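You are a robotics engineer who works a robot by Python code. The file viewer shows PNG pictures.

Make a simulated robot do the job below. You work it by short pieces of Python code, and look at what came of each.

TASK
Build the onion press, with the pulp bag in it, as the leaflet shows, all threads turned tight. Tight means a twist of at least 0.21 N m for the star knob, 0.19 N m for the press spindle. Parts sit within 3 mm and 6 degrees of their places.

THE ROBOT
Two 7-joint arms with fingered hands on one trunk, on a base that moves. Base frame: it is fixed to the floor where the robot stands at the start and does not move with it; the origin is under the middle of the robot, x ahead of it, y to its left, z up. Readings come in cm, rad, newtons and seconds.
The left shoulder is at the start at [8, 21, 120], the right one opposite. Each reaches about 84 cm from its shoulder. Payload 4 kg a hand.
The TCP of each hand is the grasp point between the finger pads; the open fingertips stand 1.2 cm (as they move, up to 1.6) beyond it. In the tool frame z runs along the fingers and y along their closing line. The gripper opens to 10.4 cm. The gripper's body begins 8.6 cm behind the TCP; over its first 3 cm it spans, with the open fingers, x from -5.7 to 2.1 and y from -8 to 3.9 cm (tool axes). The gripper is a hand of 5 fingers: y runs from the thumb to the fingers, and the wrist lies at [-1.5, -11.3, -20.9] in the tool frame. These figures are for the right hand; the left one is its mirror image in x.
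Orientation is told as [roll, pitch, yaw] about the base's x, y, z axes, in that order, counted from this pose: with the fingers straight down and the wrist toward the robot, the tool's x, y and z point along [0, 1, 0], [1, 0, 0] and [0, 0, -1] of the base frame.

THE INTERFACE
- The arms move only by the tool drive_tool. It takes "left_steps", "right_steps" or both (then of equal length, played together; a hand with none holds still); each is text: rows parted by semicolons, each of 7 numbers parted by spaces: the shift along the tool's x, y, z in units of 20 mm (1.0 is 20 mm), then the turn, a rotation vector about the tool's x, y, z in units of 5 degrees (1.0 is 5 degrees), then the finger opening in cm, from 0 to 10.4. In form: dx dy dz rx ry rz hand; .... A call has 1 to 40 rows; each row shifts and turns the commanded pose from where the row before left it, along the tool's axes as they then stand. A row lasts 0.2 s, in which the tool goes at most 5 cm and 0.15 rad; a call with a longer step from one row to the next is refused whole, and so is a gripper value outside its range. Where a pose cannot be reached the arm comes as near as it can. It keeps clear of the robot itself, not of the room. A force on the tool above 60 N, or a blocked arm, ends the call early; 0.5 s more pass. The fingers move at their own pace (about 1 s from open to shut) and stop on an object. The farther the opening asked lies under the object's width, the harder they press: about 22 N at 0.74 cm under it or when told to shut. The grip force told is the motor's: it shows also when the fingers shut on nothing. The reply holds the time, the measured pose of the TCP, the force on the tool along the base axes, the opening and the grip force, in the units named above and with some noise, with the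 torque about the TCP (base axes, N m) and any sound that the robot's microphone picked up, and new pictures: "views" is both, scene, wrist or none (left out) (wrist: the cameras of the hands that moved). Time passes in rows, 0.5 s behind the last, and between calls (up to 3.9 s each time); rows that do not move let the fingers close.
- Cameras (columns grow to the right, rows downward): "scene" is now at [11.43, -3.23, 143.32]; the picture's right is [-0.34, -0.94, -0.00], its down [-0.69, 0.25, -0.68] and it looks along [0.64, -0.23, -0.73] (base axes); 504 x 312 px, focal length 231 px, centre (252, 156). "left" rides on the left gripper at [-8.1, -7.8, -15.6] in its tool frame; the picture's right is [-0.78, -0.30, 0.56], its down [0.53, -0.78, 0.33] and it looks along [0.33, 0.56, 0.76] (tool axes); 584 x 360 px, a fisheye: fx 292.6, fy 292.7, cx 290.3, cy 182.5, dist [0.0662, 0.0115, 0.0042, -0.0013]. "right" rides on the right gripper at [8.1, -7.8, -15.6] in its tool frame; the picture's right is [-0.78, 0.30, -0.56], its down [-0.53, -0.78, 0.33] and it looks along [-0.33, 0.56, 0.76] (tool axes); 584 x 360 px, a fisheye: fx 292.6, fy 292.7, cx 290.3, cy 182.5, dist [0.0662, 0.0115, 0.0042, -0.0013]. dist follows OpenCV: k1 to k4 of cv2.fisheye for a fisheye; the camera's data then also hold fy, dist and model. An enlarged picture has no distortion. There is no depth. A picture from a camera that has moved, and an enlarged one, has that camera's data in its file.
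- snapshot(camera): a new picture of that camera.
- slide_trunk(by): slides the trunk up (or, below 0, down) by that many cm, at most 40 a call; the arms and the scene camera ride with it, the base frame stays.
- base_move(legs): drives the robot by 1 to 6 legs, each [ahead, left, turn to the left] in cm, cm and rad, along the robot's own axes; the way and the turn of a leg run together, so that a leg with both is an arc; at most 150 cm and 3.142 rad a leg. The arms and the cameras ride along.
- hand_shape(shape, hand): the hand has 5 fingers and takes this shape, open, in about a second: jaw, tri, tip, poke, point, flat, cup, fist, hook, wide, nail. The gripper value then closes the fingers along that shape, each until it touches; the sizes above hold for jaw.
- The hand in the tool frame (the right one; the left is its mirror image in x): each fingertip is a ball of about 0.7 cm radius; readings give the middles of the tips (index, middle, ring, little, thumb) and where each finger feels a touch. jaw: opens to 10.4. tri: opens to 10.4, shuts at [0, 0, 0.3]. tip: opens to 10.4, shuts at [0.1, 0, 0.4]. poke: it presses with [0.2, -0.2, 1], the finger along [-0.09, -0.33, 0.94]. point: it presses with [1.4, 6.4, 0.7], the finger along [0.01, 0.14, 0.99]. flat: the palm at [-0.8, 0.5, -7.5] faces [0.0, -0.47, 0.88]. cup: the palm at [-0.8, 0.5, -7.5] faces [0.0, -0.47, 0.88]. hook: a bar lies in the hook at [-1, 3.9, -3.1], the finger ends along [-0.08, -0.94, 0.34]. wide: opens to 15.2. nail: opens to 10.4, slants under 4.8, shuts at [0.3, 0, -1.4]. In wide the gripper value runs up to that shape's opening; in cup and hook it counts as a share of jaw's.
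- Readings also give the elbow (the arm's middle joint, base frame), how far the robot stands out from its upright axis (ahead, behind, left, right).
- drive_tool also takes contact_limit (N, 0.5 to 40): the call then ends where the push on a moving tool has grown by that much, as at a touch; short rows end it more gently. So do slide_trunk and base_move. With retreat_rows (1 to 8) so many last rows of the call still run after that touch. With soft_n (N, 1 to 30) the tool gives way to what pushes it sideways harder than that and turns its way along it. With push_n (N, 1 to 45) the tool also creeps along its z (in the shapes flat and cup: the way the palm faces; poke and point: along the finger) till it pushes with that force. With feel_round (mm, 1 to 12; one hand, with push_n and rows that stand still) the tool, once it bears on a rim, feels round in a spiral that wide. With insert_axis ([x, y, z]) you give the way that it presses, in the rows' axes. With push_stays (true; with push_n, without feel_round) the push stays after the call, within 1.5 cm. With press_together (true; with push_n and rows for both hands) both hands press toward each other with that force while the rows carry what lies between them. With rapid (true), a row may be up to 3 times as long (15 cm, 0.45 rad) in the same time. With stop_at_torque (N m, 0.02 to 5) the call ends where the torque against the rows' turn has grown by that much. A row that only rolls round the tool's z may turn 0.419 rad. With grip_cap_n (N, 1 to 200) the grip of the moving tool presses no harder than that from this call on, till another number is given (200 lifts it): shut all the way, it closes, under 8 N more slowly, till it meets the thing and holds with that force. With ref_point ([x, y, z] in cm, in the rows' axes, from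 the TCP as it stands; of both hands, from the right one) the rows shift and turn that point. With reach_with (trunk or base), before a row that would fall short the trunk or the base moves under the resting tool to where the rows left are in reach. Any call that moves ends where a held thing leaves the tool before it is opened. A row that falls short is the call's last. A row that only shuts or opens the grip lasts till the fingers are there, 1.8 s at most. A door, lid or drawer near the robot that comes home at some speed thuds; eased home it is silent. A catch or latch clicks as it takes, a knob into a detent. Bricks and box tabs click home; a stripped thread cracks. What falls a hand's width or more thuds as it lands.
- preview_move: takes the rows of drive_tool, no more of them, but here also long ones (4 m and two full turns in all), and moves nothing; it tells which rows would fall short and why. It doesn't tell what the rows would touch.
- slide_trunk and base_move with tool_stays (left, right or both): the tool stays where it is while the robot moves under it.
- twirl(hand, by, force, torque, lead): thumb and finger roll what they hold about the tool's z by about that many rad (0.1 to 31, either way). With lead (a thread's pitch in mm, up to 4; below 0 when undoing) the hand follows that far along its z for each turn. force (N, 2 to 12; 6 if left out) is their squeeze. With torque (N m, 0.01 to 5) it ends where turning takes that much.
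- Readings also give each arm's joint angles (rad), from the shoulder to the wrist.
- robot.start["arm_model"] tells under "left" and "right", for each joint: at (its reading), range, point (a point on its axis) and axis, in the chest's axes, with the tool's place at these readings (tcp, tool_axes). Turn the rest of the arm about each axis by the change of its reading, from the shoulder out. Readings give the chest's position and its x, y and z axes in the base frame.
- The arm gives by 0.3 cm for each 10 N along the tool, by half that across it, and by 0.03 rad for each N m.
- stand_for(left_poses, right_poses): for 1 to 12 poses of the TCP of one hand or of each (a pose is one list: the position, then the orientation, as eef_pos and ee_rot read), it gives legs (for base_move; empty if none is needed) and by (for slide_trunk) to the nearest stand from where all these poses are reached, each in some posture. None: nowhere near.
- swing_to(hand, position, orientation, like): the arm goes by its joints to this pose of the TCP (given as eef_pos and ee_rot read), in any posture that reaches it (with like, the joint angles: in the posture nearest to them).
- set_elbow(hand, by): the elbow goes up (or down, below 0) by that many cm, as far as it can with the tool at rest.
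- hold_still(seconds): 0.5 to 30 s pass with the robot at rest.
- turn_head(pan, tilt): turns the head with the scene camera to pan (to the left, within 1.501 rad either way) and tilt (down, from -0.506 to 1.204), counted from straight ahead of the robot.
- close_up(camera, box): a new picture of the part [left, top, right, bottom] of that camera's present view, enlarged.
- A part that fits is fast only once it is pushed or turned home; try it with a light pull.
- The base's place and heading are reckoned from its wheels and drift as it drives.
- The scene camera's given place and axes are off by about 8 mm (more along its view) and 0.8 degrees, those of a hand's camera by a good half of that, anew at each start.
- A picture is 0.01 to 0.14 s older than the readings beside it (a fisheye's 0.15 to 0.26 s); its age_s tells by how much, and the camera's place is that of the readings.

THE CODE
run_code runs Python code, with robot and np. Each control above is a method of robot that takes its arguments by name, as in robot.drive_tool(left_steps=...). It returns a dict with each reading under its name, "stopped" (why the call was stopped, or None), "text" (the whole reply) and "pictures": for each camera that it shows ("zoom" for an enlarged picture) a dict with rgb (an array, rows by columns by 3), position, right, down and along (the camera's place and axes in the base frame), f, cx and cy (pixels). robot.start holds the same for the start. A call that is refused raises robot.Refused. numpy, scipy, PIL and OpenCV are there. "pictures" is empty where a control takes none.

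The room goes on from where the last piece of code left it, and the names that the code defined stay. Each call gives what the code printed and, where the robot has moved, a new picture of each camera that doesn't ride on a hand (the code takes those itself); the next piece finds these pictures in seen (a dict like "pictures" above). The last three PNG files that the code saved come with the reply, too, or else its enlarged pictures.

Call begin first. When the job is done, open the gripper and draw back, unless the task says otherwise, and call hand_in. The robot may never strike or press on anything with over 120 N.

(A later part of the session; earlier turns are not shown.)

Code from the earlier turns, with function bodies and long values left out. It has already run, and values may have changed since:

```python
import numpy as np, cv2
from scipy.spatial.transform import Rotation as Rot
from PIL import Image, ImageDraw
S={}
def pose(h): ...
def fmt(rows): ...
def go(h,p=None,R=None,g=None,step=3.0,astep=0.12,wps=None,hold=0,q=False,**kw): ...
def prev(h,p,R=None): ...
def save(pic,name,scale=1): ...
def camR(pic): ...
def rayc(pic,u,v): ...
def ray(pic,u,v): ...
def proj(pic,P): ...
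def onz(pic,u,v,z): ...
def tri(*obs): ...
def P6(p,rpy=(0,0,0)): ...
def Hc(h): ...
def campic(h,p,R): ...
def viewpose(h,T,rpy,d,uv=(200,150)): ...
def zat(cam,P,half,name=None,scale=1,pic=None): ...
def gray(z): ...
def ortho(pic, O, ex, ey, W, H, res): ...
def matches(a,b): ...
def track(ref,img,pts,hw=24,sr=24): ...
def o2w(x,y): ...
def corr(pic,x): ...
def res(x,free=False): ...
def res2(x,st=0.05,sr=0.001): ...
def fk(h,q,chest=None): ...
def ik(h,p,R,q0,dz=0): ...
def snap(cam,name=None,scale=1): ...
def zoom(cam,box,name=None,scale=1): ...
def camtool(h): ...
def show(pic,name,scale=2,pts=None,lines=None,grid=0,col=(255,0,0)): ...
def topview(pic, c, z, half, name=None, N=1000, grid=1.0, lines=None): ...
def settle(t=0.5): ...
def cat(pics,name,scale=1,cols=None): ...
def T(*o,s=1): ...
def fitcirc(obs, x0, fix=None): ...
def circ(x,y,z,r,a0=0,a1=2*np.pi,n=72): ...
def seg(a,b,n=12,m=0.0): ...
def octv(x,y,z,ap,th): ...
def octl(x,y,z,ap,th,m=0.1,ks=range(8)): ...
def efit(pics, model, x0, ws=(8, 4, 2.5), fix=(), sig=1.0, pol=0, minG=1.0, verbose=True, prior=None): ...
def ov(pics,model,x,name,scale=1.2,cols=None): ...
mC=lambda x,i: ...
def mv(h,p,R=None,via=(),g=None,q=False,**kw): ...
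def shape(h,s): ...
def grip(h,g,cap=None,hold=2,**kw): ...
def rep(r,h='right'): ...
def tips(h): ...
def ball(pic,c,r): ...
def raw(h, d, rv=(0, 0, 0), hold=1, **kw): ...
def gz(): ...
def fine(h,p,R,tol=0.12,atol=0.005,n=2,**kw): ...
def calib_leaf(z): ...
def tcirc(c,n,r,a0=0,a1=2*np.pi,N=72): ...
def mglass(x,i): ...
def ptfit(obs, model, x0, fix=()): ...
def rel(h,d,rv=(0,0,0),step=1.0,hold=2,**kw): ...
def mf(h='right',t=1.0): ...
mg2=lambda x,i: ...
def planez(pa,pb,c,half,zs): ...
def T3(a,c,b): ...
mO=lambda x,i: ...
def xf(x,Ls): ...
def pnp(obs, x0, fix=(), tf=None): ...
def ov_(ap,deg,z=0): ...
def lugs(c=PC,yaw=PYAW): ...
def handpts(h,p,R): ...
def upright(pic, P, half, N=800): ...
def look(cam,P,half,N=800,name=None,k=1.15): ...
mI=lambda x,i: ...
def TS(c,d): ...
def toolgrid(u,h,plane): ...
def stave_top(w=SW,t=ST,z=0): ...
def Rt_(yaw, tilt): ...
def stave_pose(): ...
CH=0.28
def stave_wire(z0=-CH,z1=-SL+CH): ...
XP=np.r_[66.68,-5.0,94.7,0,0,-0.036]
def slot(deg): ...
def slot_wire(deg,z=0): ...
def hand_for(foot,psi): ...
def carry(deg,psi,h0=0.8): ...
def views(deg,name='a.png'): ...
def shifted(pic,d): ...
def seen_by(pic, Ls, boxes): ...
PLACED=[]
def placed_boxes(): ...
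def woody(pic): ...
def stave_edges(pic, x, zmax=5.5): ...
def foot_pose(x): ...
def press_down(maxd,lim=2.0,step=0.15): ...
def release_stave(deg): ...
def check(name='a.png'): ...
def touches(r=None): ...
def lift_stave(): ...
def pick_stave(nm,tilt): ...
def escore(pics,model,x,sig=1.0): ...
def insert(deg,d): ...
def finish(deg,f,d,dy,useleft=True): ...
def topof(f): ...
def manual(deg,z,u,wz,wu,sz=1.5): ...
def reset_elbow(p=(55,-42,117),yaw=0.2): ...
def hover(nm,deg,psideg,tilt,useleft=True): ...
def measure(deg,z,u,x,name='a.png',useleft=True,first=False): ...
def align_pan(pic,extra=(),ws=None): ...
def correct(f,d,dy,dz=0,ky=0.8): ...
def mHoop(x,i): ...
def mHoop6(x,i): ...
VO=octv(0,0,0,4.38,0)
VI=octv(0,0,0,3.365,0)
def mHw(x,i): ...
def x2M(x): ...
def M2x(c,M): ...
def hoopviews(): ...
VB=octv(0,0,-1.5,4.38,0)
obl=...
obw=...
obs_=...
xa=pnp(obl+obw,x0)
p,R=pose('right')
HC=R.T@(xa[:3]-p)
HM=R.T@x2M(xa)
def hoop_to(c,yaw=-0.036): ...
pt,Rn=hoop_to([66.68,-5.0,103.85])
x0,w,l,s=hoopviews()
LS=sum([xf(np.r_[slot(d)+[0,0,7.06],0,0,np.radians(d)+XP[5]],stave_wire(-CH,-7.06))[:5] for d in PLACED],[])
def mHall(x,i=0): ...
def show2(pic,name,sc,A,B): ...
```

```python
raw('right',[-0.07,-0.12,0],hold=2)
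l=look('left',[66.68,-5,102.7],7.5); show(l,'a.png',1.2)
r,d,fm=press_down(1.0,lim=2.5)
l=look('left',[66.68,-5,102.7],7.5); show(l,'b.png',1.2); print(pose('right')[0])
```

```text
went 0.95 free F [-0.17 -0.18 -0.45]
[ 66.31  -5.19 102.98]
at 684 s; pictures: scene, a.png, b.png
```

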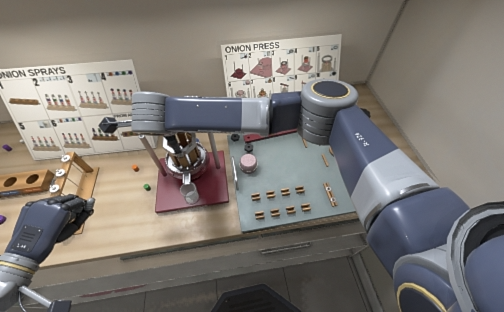

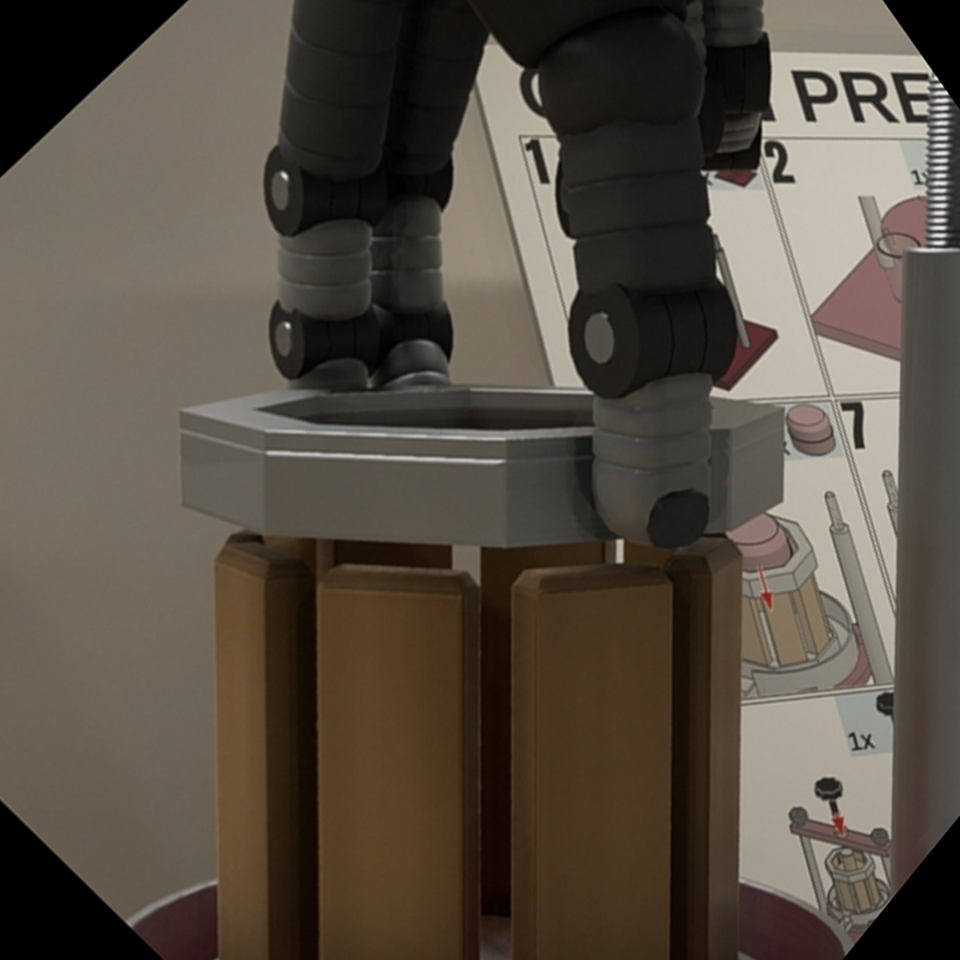

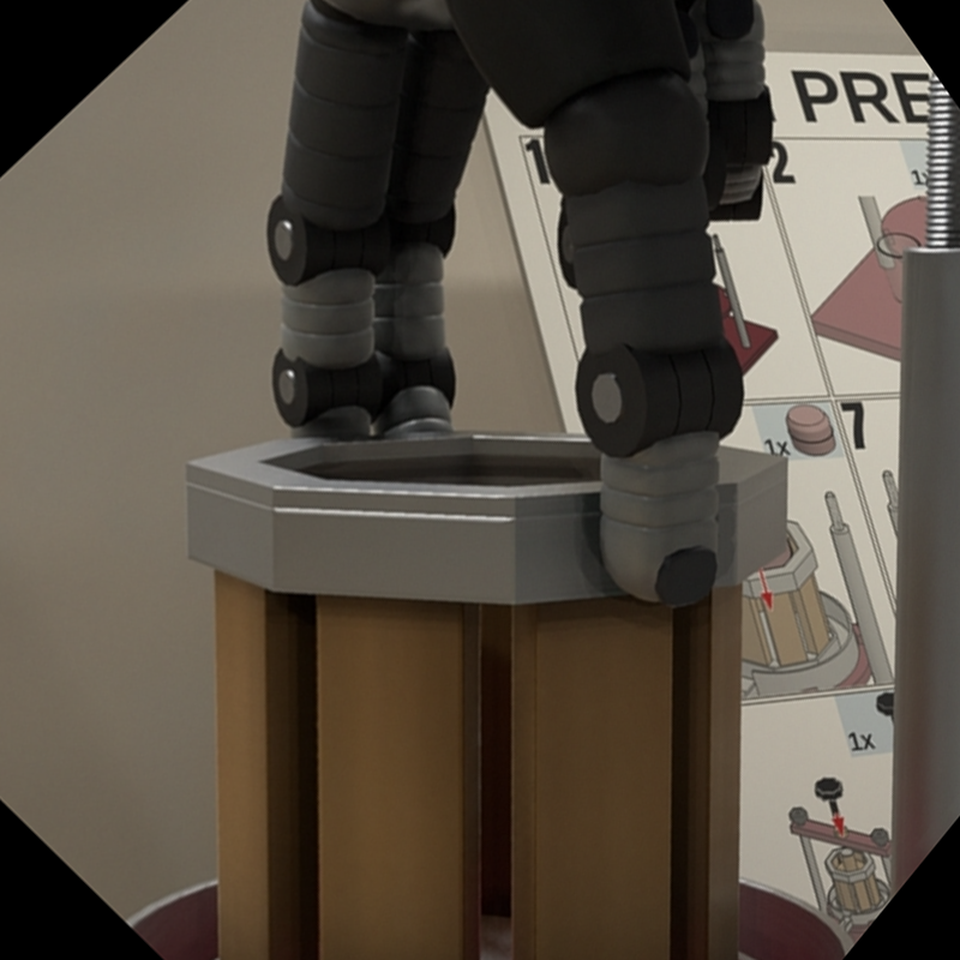

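```python
raw('right',[0.04,0.08,0],hold=1)
r,d,fm=press_down(1.4,lim=3.0)
l=look('left',[66.68,-5,102.7],7.5); show(l,'b.png',1.2); print(pose('right')[0]); rep(r)
```

```text
went 0.99 stopped F [-0.26  0.37  0.29]
[ 66.41  -5.19 102.  ]
right_eef_pos: [66.42, -5.19, 101.98] | right_ee_rot: [-0.026, -0.006, -0.051] | right_contact_force: [0.0, 0.3, 0.6] | right_torque: [0.02, 0.02, -0.01] | right_width: 8.35 | right_grip_force: 10.3 | right_fingertips: [[0.87, 5.1, 0.43], [-0.85, 5.13, 0.44], [-2.6, -0.37, -6.54], [-3.7, -0.47, -7.01], [0.01, -4.55, 0.31]] | right_touch: [[0.93, 4.55, -0.11], [-0.92, 4.63, 0.43], -, -, [-0.08, -4.15, 0.24]] | stopped in row 9 (right hand): the force on the tool changed by as much as was asked; the commanded pose now lies on the row's line, as far along as the tool got
at 687 s; pictures: scene, b.png
```

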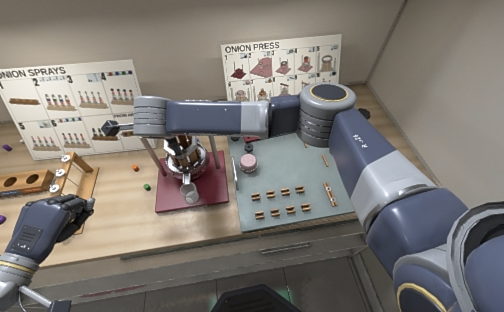

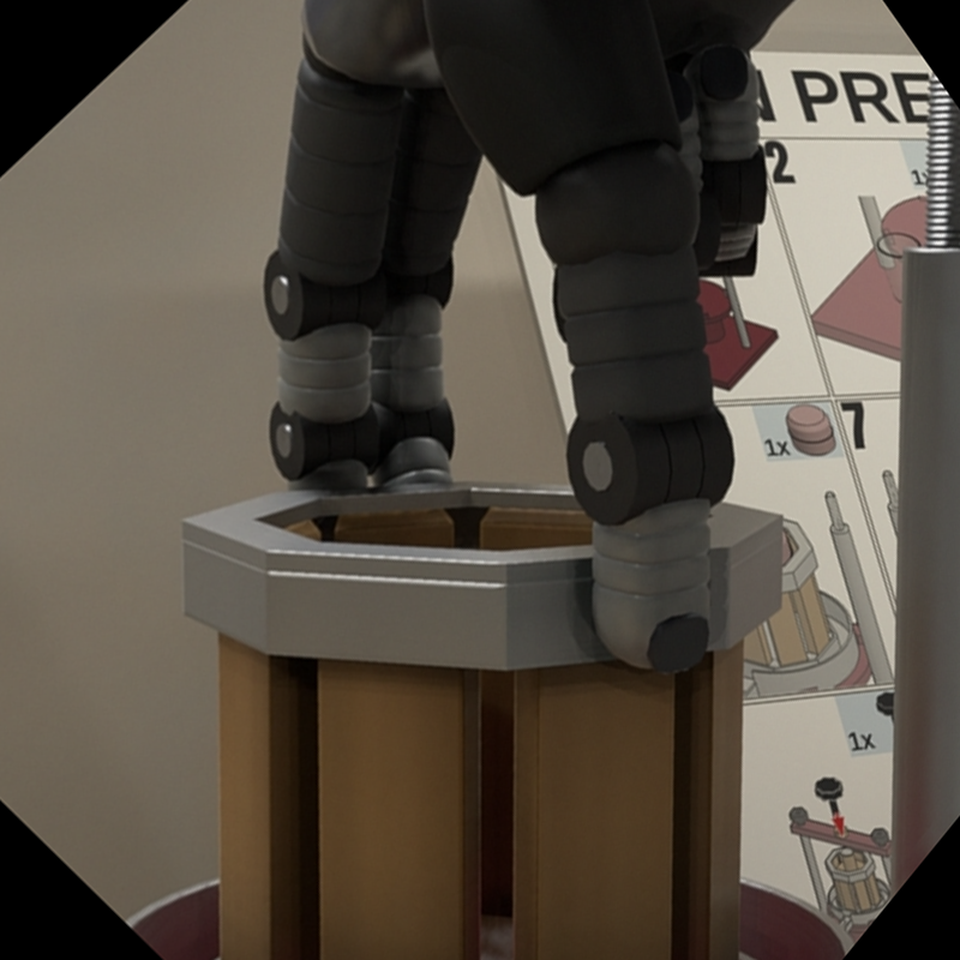

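```python
r,d,fm=press_down(0.3,lim=4.0,step=0.08)
grip('right',9.3,hold=3); grip('right',10.4,hold=3)
r=rel('right',[0,0,4],step=0.8,contact_limit=3); print(r['stopped'])
mv('right',[66.4,-5.1,113],0.0,step=2)
settle()
l=look('left',[66.68,-5,100],8); w=zat('right',[66.68,-5,100],75)
XHOOP=np.array([66.68,-5.0,102.1,0,0,-0.036])
show(l,'a.png',1.2,lines=mHall(XHOOP)); show(w,'b.png',1.6,lines=mHall(XHOOP))
```

```text
went 0.01 stopped F [-0.15 -0.07  0.57]
right_eef_pos: [66.41, -5.18, 101.96] | right_ee_rot: [-0.026, -0.006, -0.051] | right_contact_force: [1.3, -0.4, -0.6] | right_mean force: [-0.14, -0.01, 0.06] | right_torque: [0.0, 0.02, 0.0] | right_width: 9.24 | right_grip_force: 0.1 | right_fingertips: [[0.86, 5.31, 0.43], [-0.86, 5.41, 0.41], [-2.45, -0.82, -5.71], [-3.65, -0.75, -6.34], [-0.06, -5.35, 0.32]]
right_eef_pos: [66.41, -5.18, 101.96] | right_ee_rot: [-0.026, -0.006, -0.051] | right_contact_force: [0.1, 1.1, -0.1] | right_mean force: [-0.02, 0.01, -0.01] | right_torque: [-0.01, 0.02, 0.04] | right_width: 9.91 | right_grip_force: 0.0 | right_fingertips: [[0.91, 5.89, 0.3], [-0.95, 5.87, 0.4], [-2.53, -0.63, -5.6], [-3.71, -0.77, -6.22], [-0.01, -6.04, 0.24]]
None
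right at [66.49, -5.12, 113.07] [-0.001, -0.007, 0.008] err [ 0.09 -0.02  0.07] elbow [49.95, -35.64, 128.34] q [-0.066, 1.536, -1.36, 1.281, 0.843, -1.58, 1.262] w 9.91 gf 0.0
at 702 s; pictures: scene, a.png, b.png
```

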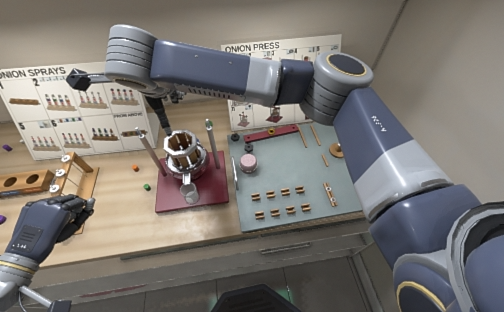

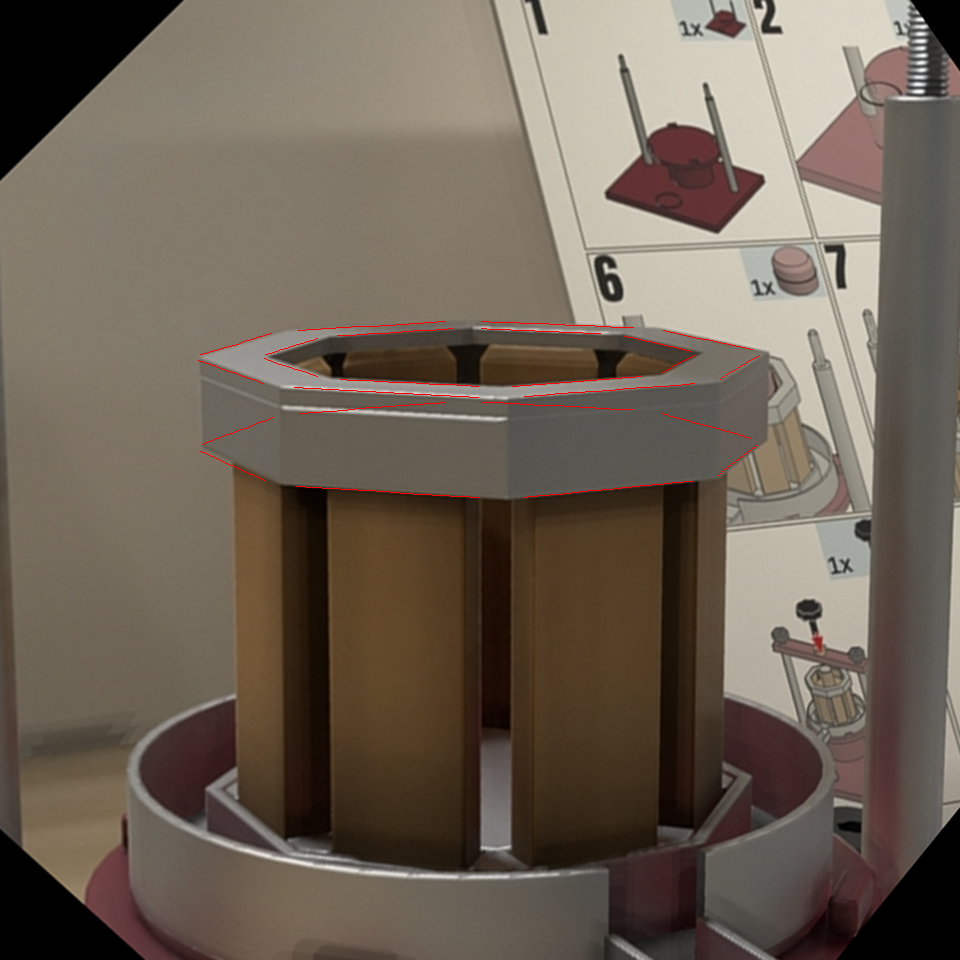

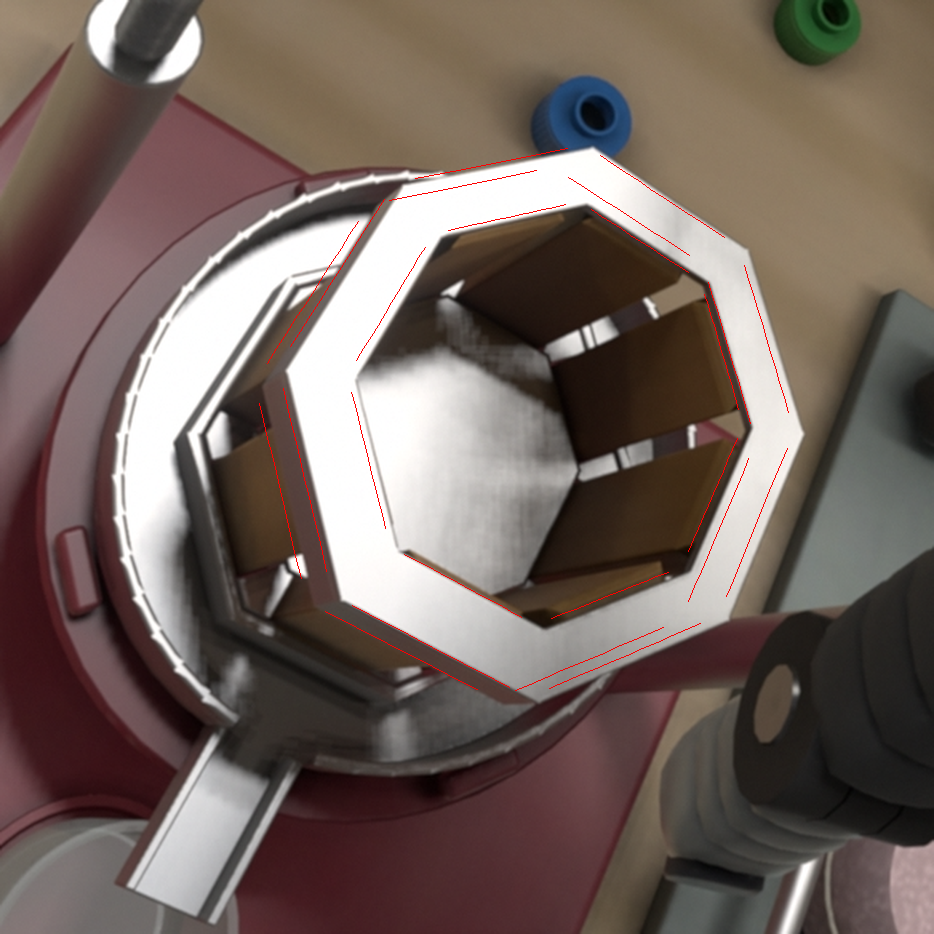

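```python
mv('right',[57,-20,113],0.0,via=[([58,-6,113.5],0.0)],step=2.5)
mv('right',[64,-30,101],0.0,via=[([58,-28,108],0.0)],step=2.5)
settle()
bA=look('right',[64.5,-23.5,88.5],5.5,name='a.png')
bS=look('scene',[64.5,-23.5,88.5],5.5,name='b.png')
bL=look('left',[64.5,-23.5,88.5],5.5)
wr=snap('right','c.png',1.5)
```

```text
right at [56.98, -19.95, 113.0] [-0.001, 0.004, -0.002] err [-0.02  0.05  0.  ] elbow [45.86, -50.18, 125.55] q [0.442, 1.463, -1.314, 1.972, 0.915, -1.761, 1.358] w 9.91 gf 0.0
right at [64.02, -29.97, 101.09] [-0.002, -0.003, 0.0] err [0.02 0.03 0.09] elbow [37.92, -57.61, 119.78] q [0.805, 1.223, -1.593, 1.815, 0.665, -1.295, 1.066] w 9.91 gf 0.1
at 709 s; pictures: scene, a.png, b.png, c.png
```

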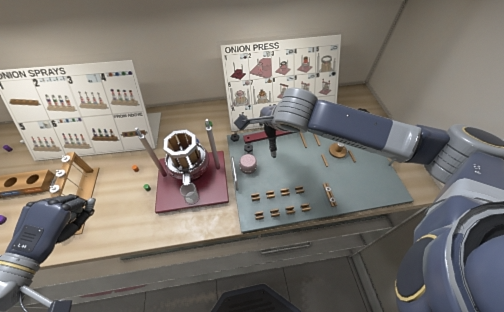

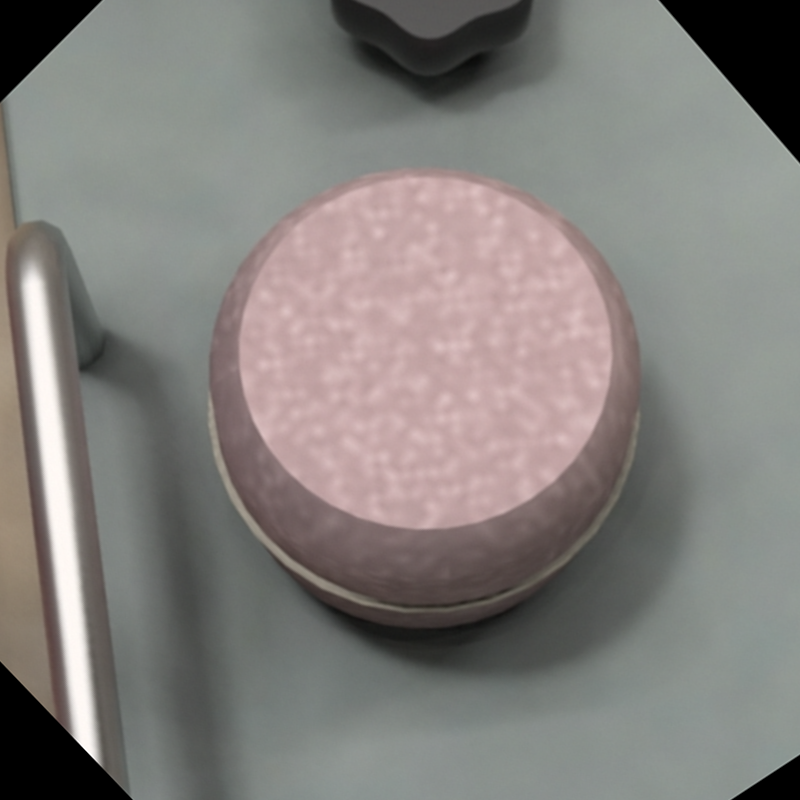

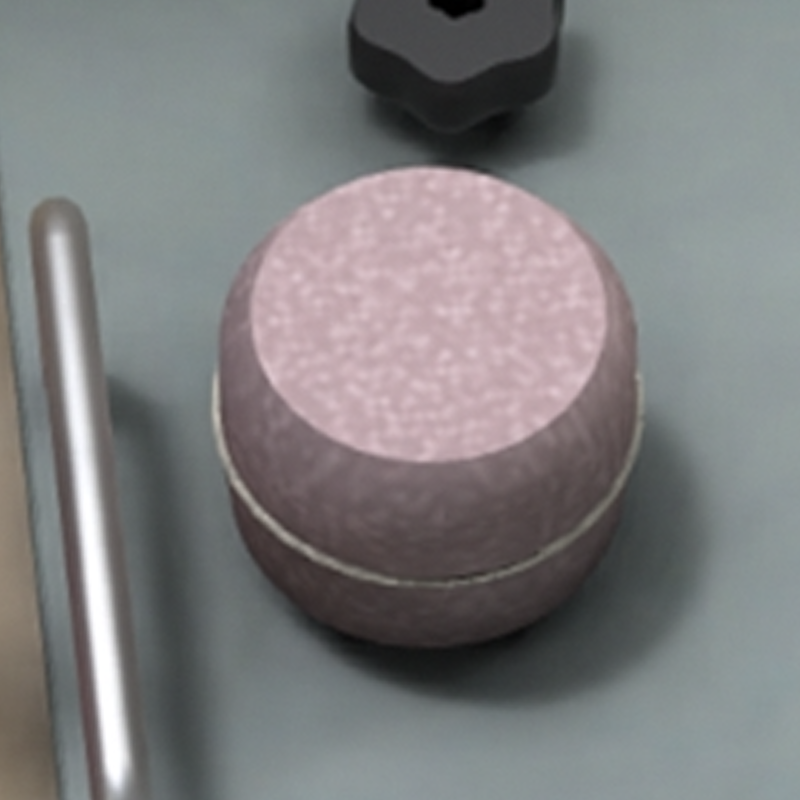

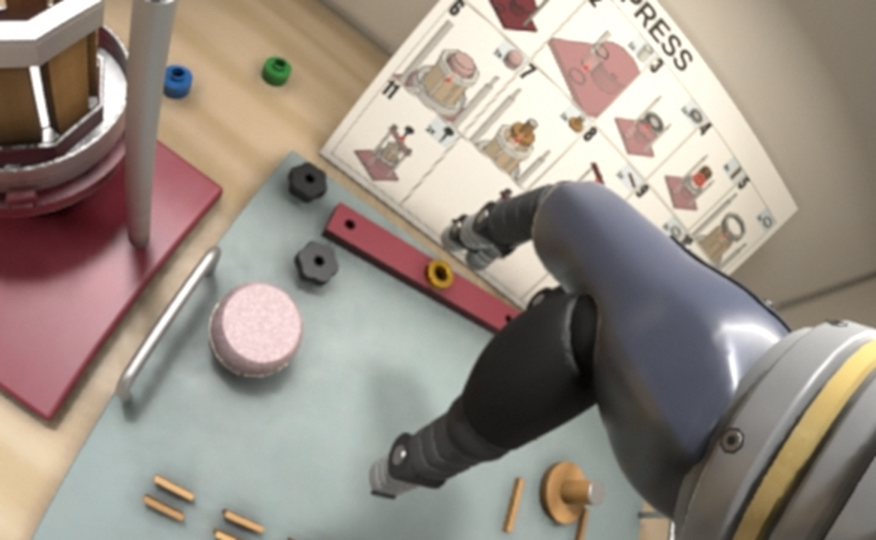

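```python
tp=fitcirc([(bA,[(425,177),(239,350),(611,350),(425,529),(295,476),(556,476)],1),(bS,[(430,167),(251,313),(606,313),(430,462),(304,418),(555,416)],1)],[64.3,-23.8,91,2.3]); print('top',tp)
st=fitcirc([(bA,[(425,609),(300,571),(550,571),(215,445),(635,440)],1),(bS,[(430,583),(300,549),(560,547),(217,420),(641,410)],1)],[64.3,-23.8,88.5,2.9]); print('string',st)
bm=fitcirc([(bS,[(430,646),(340,627),(520,623)],1),(bA,[(420,628),(350,615),(490,614)],1)],[64.3,-23.8,86.1,2.3],fix={0:tp[0],1:tp[1]}); print('bottom',bm)
Ls=[circ(tp[0],tp[1],tp[2],tp[3]),circ(tp[0],tp[1],st[2],st[3]),circ(tp[0],tp[1],tp[2]-1,2.8),circ(tp[0],tp[1],87.1,2.8)]
cat([show(bA,None,0.8,lines=Ls),show(bS,None,0.8,lines=Ls),show(bL,None,0.8,lines=Ls)],'a.png')
```

```text
top [ 64.458 -23.848  90.632   2.383   0.033]
string [ 64.448 -23.861  88.438   2.932   0.041]
bottom [ 64.458 -23.848  86.647   2.81    0.032]
at 709 s; pictures: a.png
```

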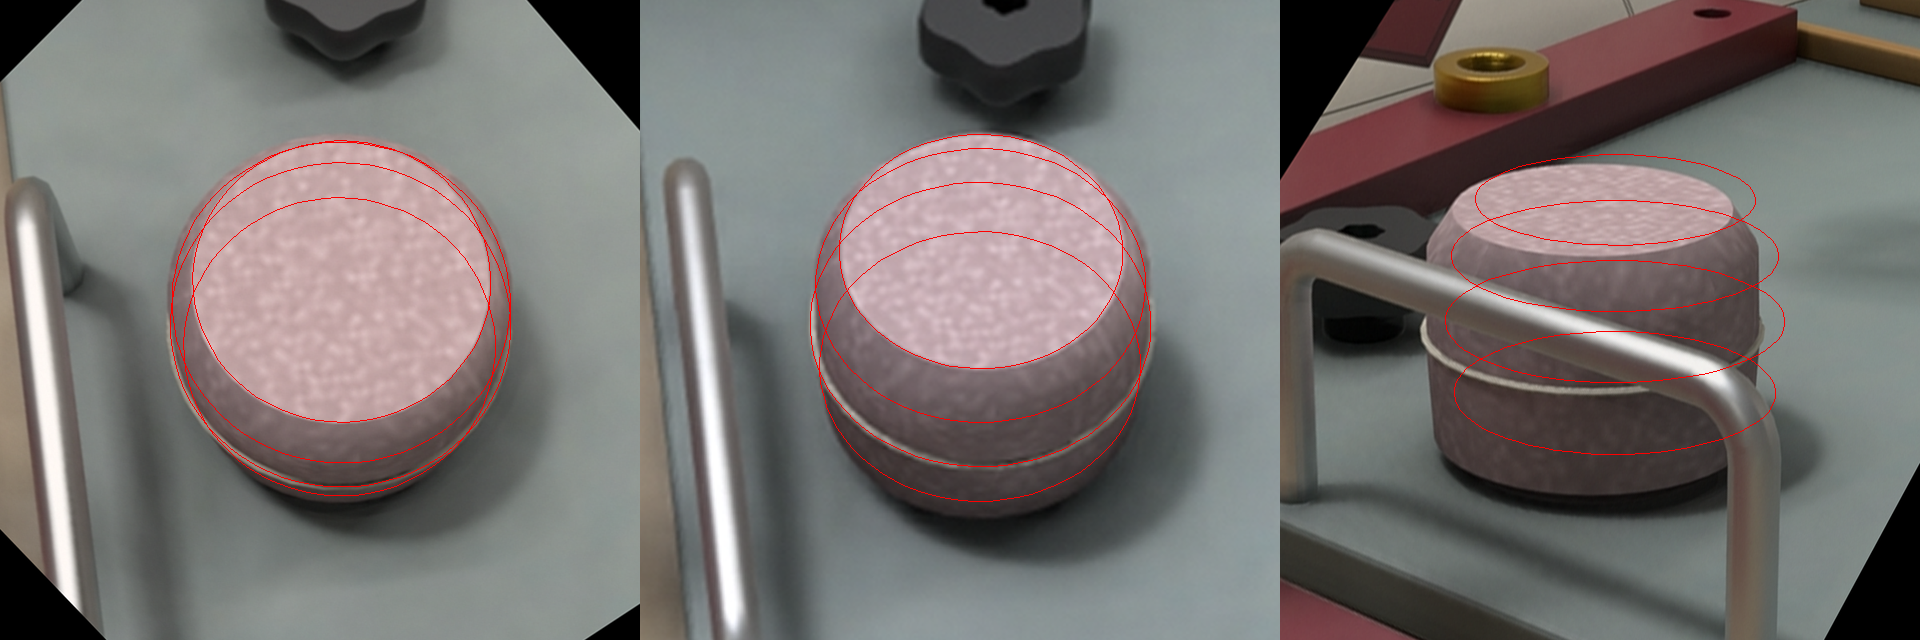

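```python
mv('right',[64.45,-23.87,94],0.1,g=8.0,via=[([64.45,-24.5,99],0.1)],step=1.5,contact_limit=4)
settle()
bB=look('right',[64.45,-23.85,90],5)
mb=lambda x,i:[circ(x[0],x[1],x[2],x[3])]
xb=efit([bB],mb,[64.45,-23.85,90.63,2.383],ws=(14,8,4),fix=(3,))
xb2=efit([bB],mb,[64.45,-23.85,90.63,2.383],ws=(14,8,4),fix=(2,))
show(bB,'a.png',1,lines=mb(xb,0)); print(S['right_fingertips'])
```

```text
right at [64.35, -23.84, 94.05] [0.002, 0.001, 0.099] err [-0.1   0.03  0.05] elbow [40.04, -53.46, 116.4] q [0.644, 1.103, -1.702, 1.662, 0.52, -1.157, 1.112] w 7.93 gf 0.0
fit [ 64.507 -23.688  90.736   2.383] n 71 med px 0.24 inl 0.94
fit [ 64.559 -23.728  90.63    2.396] n 71 med px 0.24 inl 0.94
[[0.92, 4.76, 0.45], [-0.88, 4.78, 0.36], [-2.53, -0.63, -5.6], [-3.6, -0.88, -6.18], [0.0, -4.82, 0.26]]
at 715 s; pictures: scene, a.png
```

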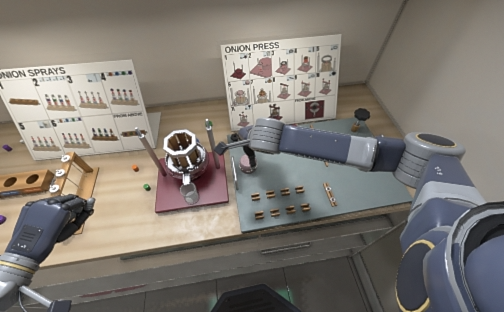

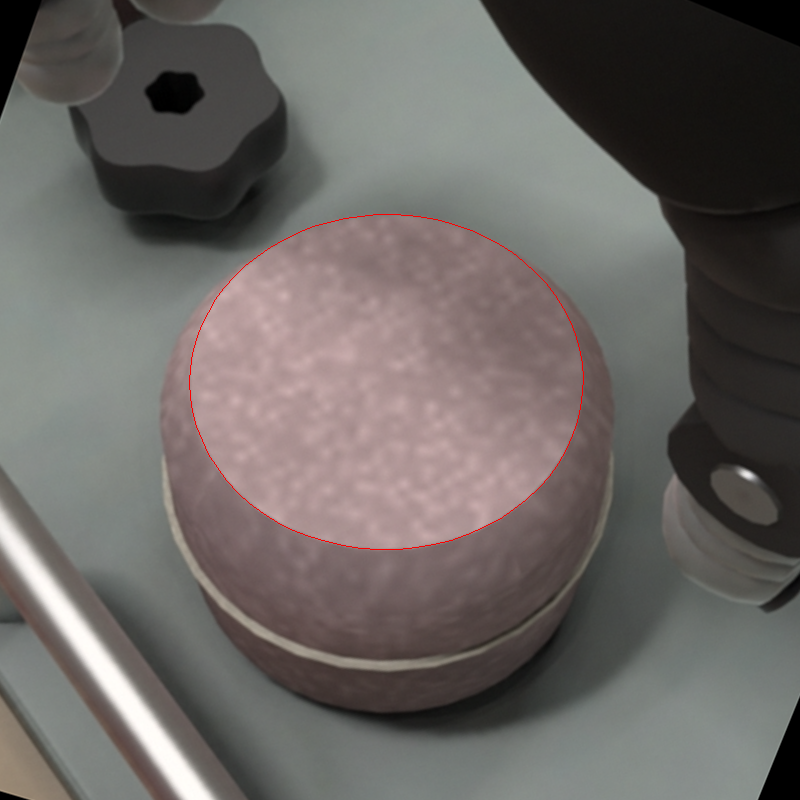

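```python
mv('right',[64.5,-23.73,89.6],0.1,step=0.8,contact_limit=3)
grip('right',6.4,cap=3,hold=3)
grip('right',5.6,cap=3,hold=4)
grip('right',5.0,cap=6,hold=4)
r=rel('right',[0,0,2.5],step=0.5); rep(r); print(mf())
p=pose('right')[0]
bB=look('right',p+[0,0,-0.5],5,name='a.png'); bL=look('left',p+[0,0,-0.5],6,name='b.png')
```

```text
right at [64.45, -23.84, 89.6] [-0.006, -0.002, 0.104] err [-0.05 -0.11  0.  ] elbow [39.45, -52.99, 114.58] q [0.637, 1.026, -1.765, 1.574, 0.426, -1.068, 1.133] w 7.93 gf 0.0
right_eef_pos: [64.45, -23.83, 89.61] | right_ee_rot: [-0.006, -0.002, 0.104] | right_contact_force: [-0.7, -0.4, -0.2] | right_mean force: [0.11, -0.01, -0.22] | right_torque: [0.01, 0.0, 0.0] | right_width: 6.32 | right_grip_force: 0.0 | right_fingertips: [[0.91, 3.82, 0.38], [-0.87, 3.96, 0.44], [-2.53, -0.63, -5.6], [-3.6, -0.88, -6.18], [0.06, -3.94, 0.26]]
right_eef_pos: [64.46, -23.83, 89.61] | right_ee_rot: [-0.006, -0.002, 0.104] | right_contact_force: [0.1, 0.6, 0.1] | right_mean force: [0.05, 0.11, 0.06] | right_torque: [-0.04, 0.01, 0.03] | right_width: 5.6 | right_grip_force: 0.0 | right_fingertips: [[0.86, 3.5, 0.36], [-0.84, 3.46, 0.39], [-2.47, -0.71, -5.48], [-3.6, -0.88, -6.18], [-0.01, -3.71, 0.33]]
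right_eef_pos: [64.46, -23.84, 89.59] | right_ee_rot: [-0.006, -0.002, 0.104] | right_contact_force: [0.5, -0.2, 0.0] | right_mean force: [0.18, 0.08, 0.11] | right_torque: [0.01, 0.01, -0.05] | right_width: 5.13 | right_grip_force: 3.5 | right_fingertips: [[0.89, 3.32, 0.41], [-0.91, 3.32, 0.4], [-2.53, -0.55, -6.3], [-3.67, -0.58, -6.91], [0.03, -3.35, 0.27]] | right_touch: [[0.73, 2.88, 0.34], [-0.73, 2.85, 0.41], -, -, [0.0, -2.63, 0.32]]
right_eef_pos: [64.48, -23.83, 92.12] | right_ee_rot: [-0.006, -0.002, 0.104] | right_contact_force: [0.2, -0.6, -1.1] | right_mean force: [0.0, -0.11, -1.12] | right_torque: [-0.01, 0.0, -0.05] | right_width: 5.15 | right_grip_force: 3.8 | right_fingertips: [[0.75, 3.44, 0.4], [-0.91, 3.32, 0.4], [-2.49, -0.59, -6.23], [-3.58, -0.73, -6.67], [0.03, -3.35, 0.27]] | right_touch: [[0.61, 2.8, 0.42], [-0.72, 2.78, 0.33], -, -, [-0.04, -2.78, 0.38]]
[-0.19  0.03 -1.  ]
at 726 s; pictures: scene, a.png, b.png
```

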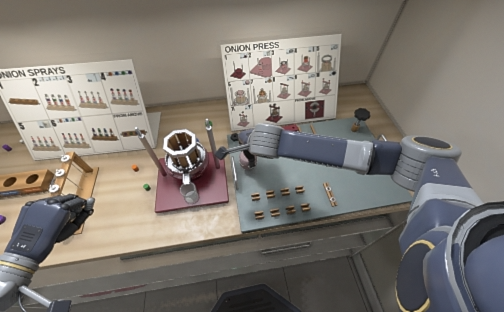

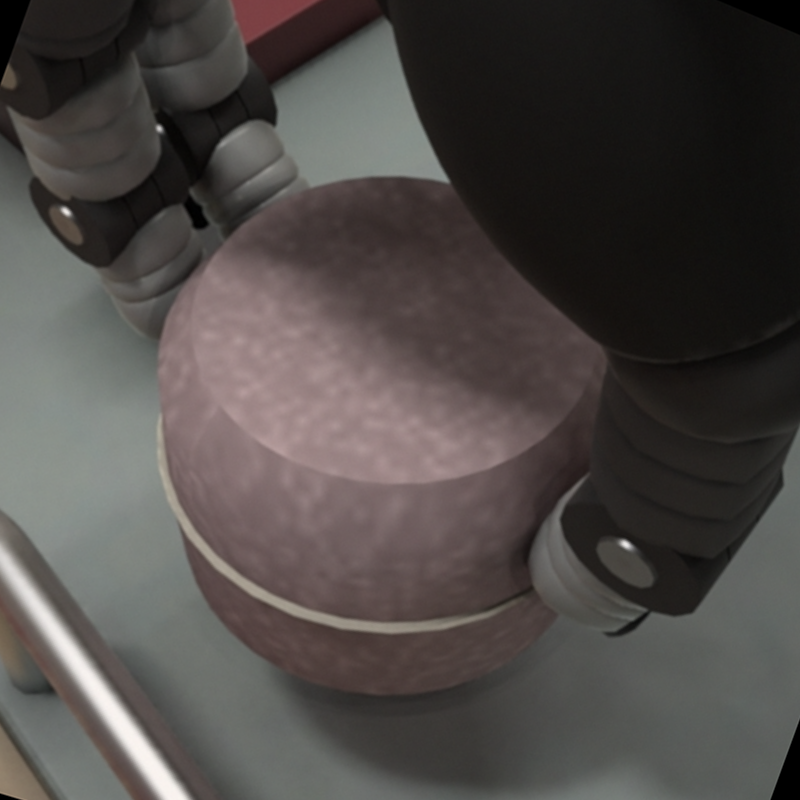

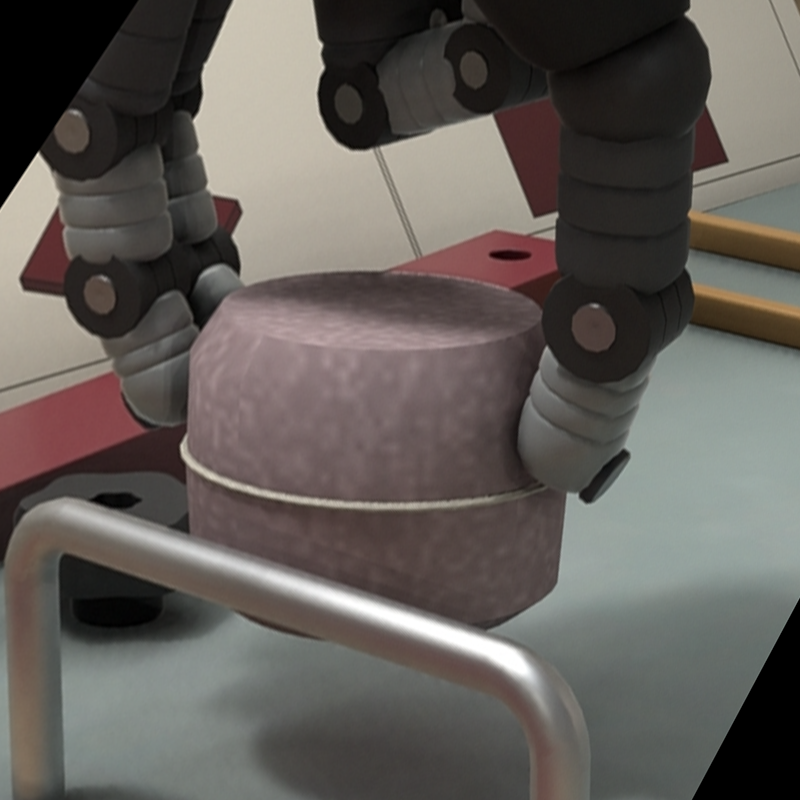

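```python
grip('right',4.7,cap=6,hold=3)
mv('right',[58,-22,112],0.1,via=[([64.3,-24.5,98],0.1),([60,-25,106],0.1)],step=2)
mv('right',[66.68,-5.0,113.5],0.1,via=[([56,-15,114],0.1),([59,-6,114],0.1)],step=2)
mv('right',[66.68,-5.0,106.3],0.1,step=1.2,contact_limit=3)
rep(settle())
l=look('left',[66.68,-5,103.5],7.5); w=look('right',[66.68,-5,103.5],6.5); s=look('scene',[66.68,-5,103],7)
show(l,'a.png',1.2,lines=mHall(XHOOP)); show(w,'b.png',1.2,lines=mHall(XHOOP)); show(s,'c.png',1.2,lines=mHall(XHOOP))
```

```text
right_eef_pos: [64.48, -23.84, 92.11] | right_ee_rot: [-0.006, -0.002, 0.104] | right_contact_force: [0.2, -0.3, -1.2] | right_mean force: [-0.07, -0.25, -1.2] | right_torque: [-0.01, 0.0, -0.01] | right_width: 5.1 | right_grip_force: 5.9 | right_fingertips: [[0.73, 3.26, 0.36], [-0.91, 3.32, 0.4], [-2.49, -0.43, -6.53], [-3.68, -0.52, -7.08], [0.06, -3.26, 0.42]] | right_touch: [[0.6, 2.92, 0.45], [-0.68, 2.8, 0.38], -, -, [0.01, -2.7, 0.31]]
right at [58.02, -22.07, 111.96] [0.006, -0.001, 0.103] err [ 0.02 -0.07 -0.04] elbow [43.55, -53.79, 124.84] q [0.574, 1.424, -1.339, 1.995, 0.908, -1.621, 1.194] w 5.08 gf 5.8
right at [66.76, -5.04, 113.47] [-0.003, -0.001, 0.1] err [ 0.08 -0.04 -0.03] elbow [49.95, -36.66, 128.15] q [-0.042, 1.539, -1.347, 1.283, 0.873, -1.529, 1.162] w 5.06 gf 6.3
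right at [66.77, -5.01, 106.27] [0.006, 0.001, 0.1] err [ 0.09 -0.01 -0.03] elbow [49.16, -36.87, 125.16] q [-0.023, 1.408, -1.447, 1.302, 0.773, -1.412, 1.237] w 5.03 gf 5.8
right_eef_pos: [66.75, -5.01, 106.25] | right_ee_rot: [0.005, -0.001, 0.098] | right_contact_force: [0.2, 0.9, -1.9] | right_mean force: [-0.39, 0.07, -1.0] | right_torque: [-0.02, -0.01, 0.01] | right_width: 5.03 | right_grip_force: 5.7 | right_fingertips: [[0.94, 3.36, 0.36], [-0.91, 3.32, 0.4], [-2.49, -0.43, -6.53], [-3.68, -0.52, -7.08], [0.04, -3.33, 0.29]] | right_touch: [[0.71, 2.84, 0.44], [-0.71, 2.83, 0.34], -, -, [0.02, -2.68, 0.37]]
at 740 s; pictures: scene, a.png, b.png, c.png
```

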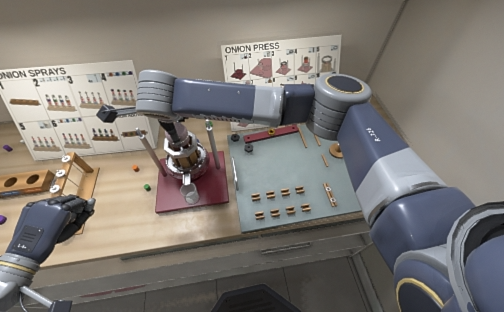

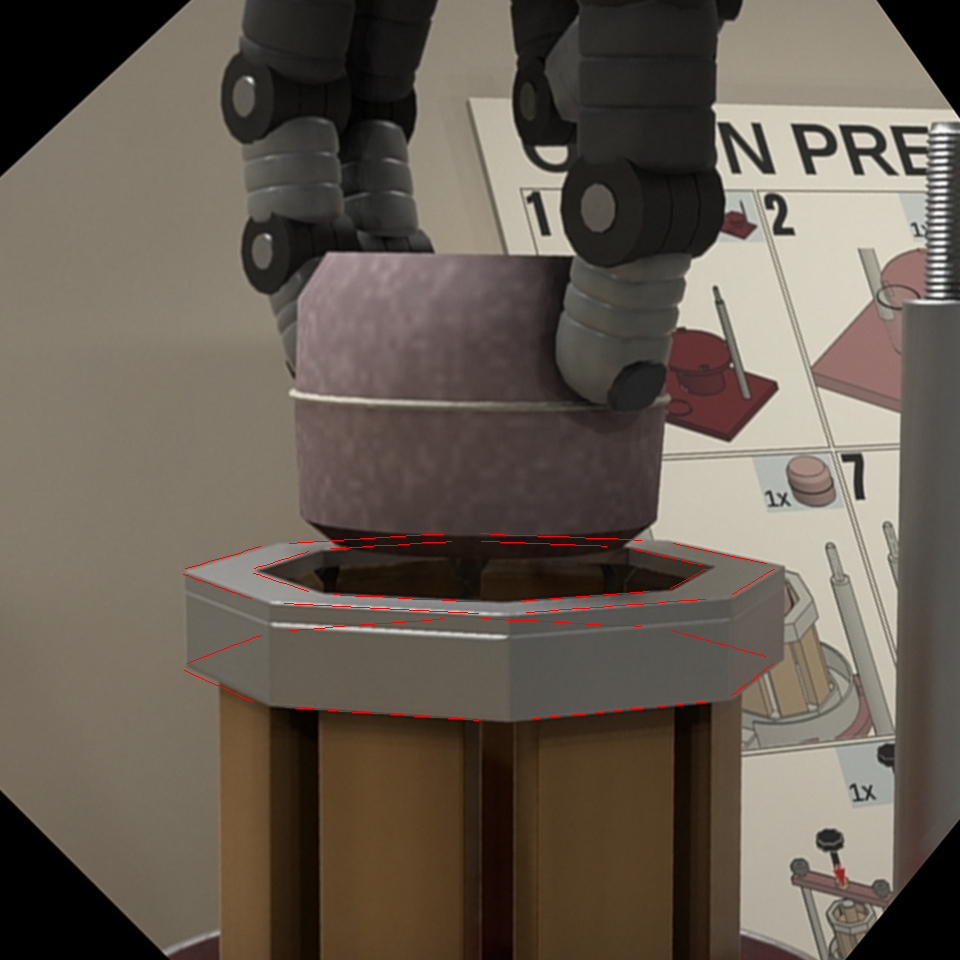

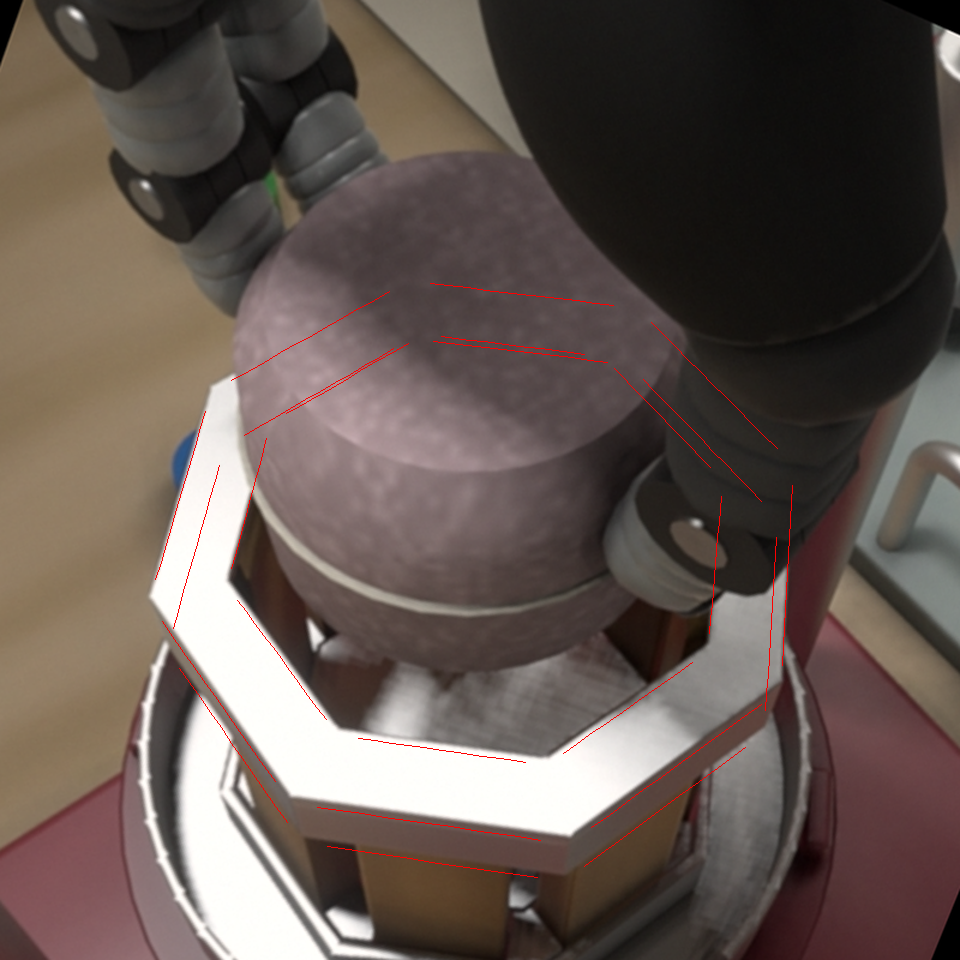

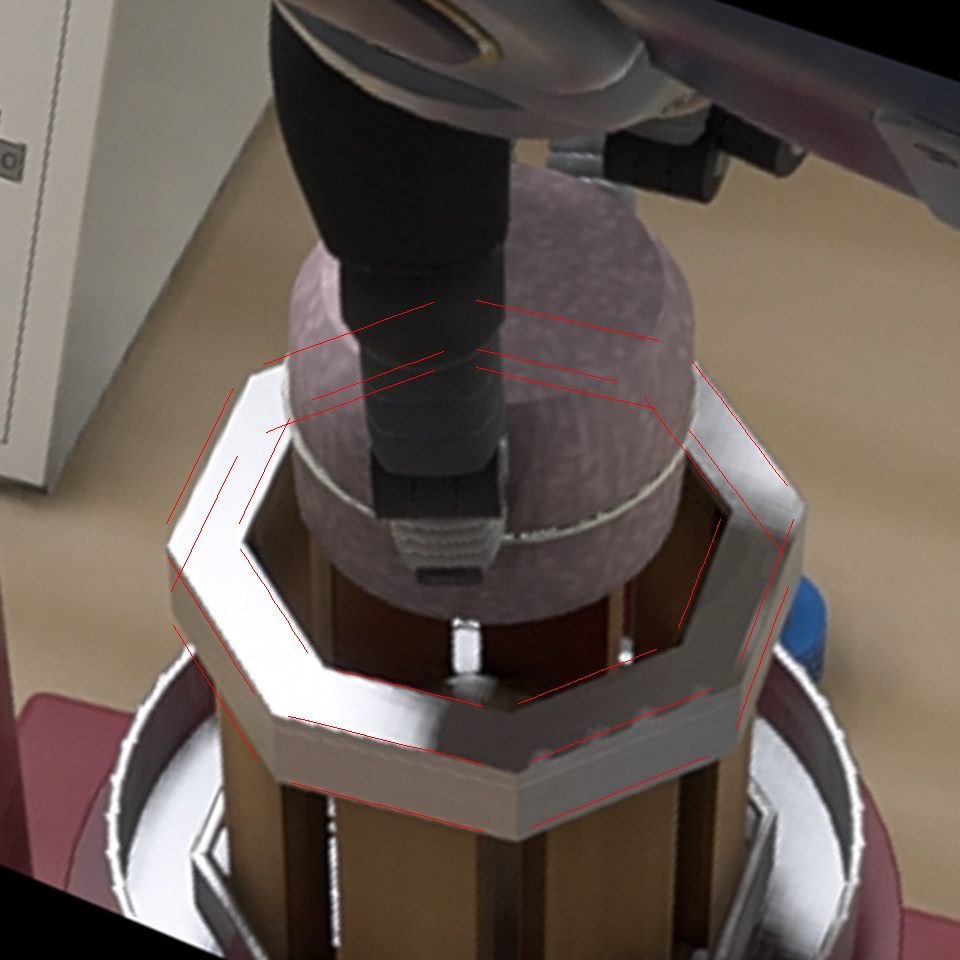

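```python
r,d,fm=press_down(2.9,lim=2.5,step=0.3)
print(pose('right')[0])
l=look('left',[66.68,-5,102],7.5); w=look('right',[66.68,-5,102.5],6.5); s=look('scene',[66.68,-5,102],7)
show(l,'a.png',1.2); show(w,'b.png',1.2); show(s,'c.png',1.2)
```

```text
went 2.64 stopped F [ 0.1  -0.15 -0.18]
[ 66.67  -5.08 103.61]
at 744 s; pictures: scene, a.png, b.png, c.png
```

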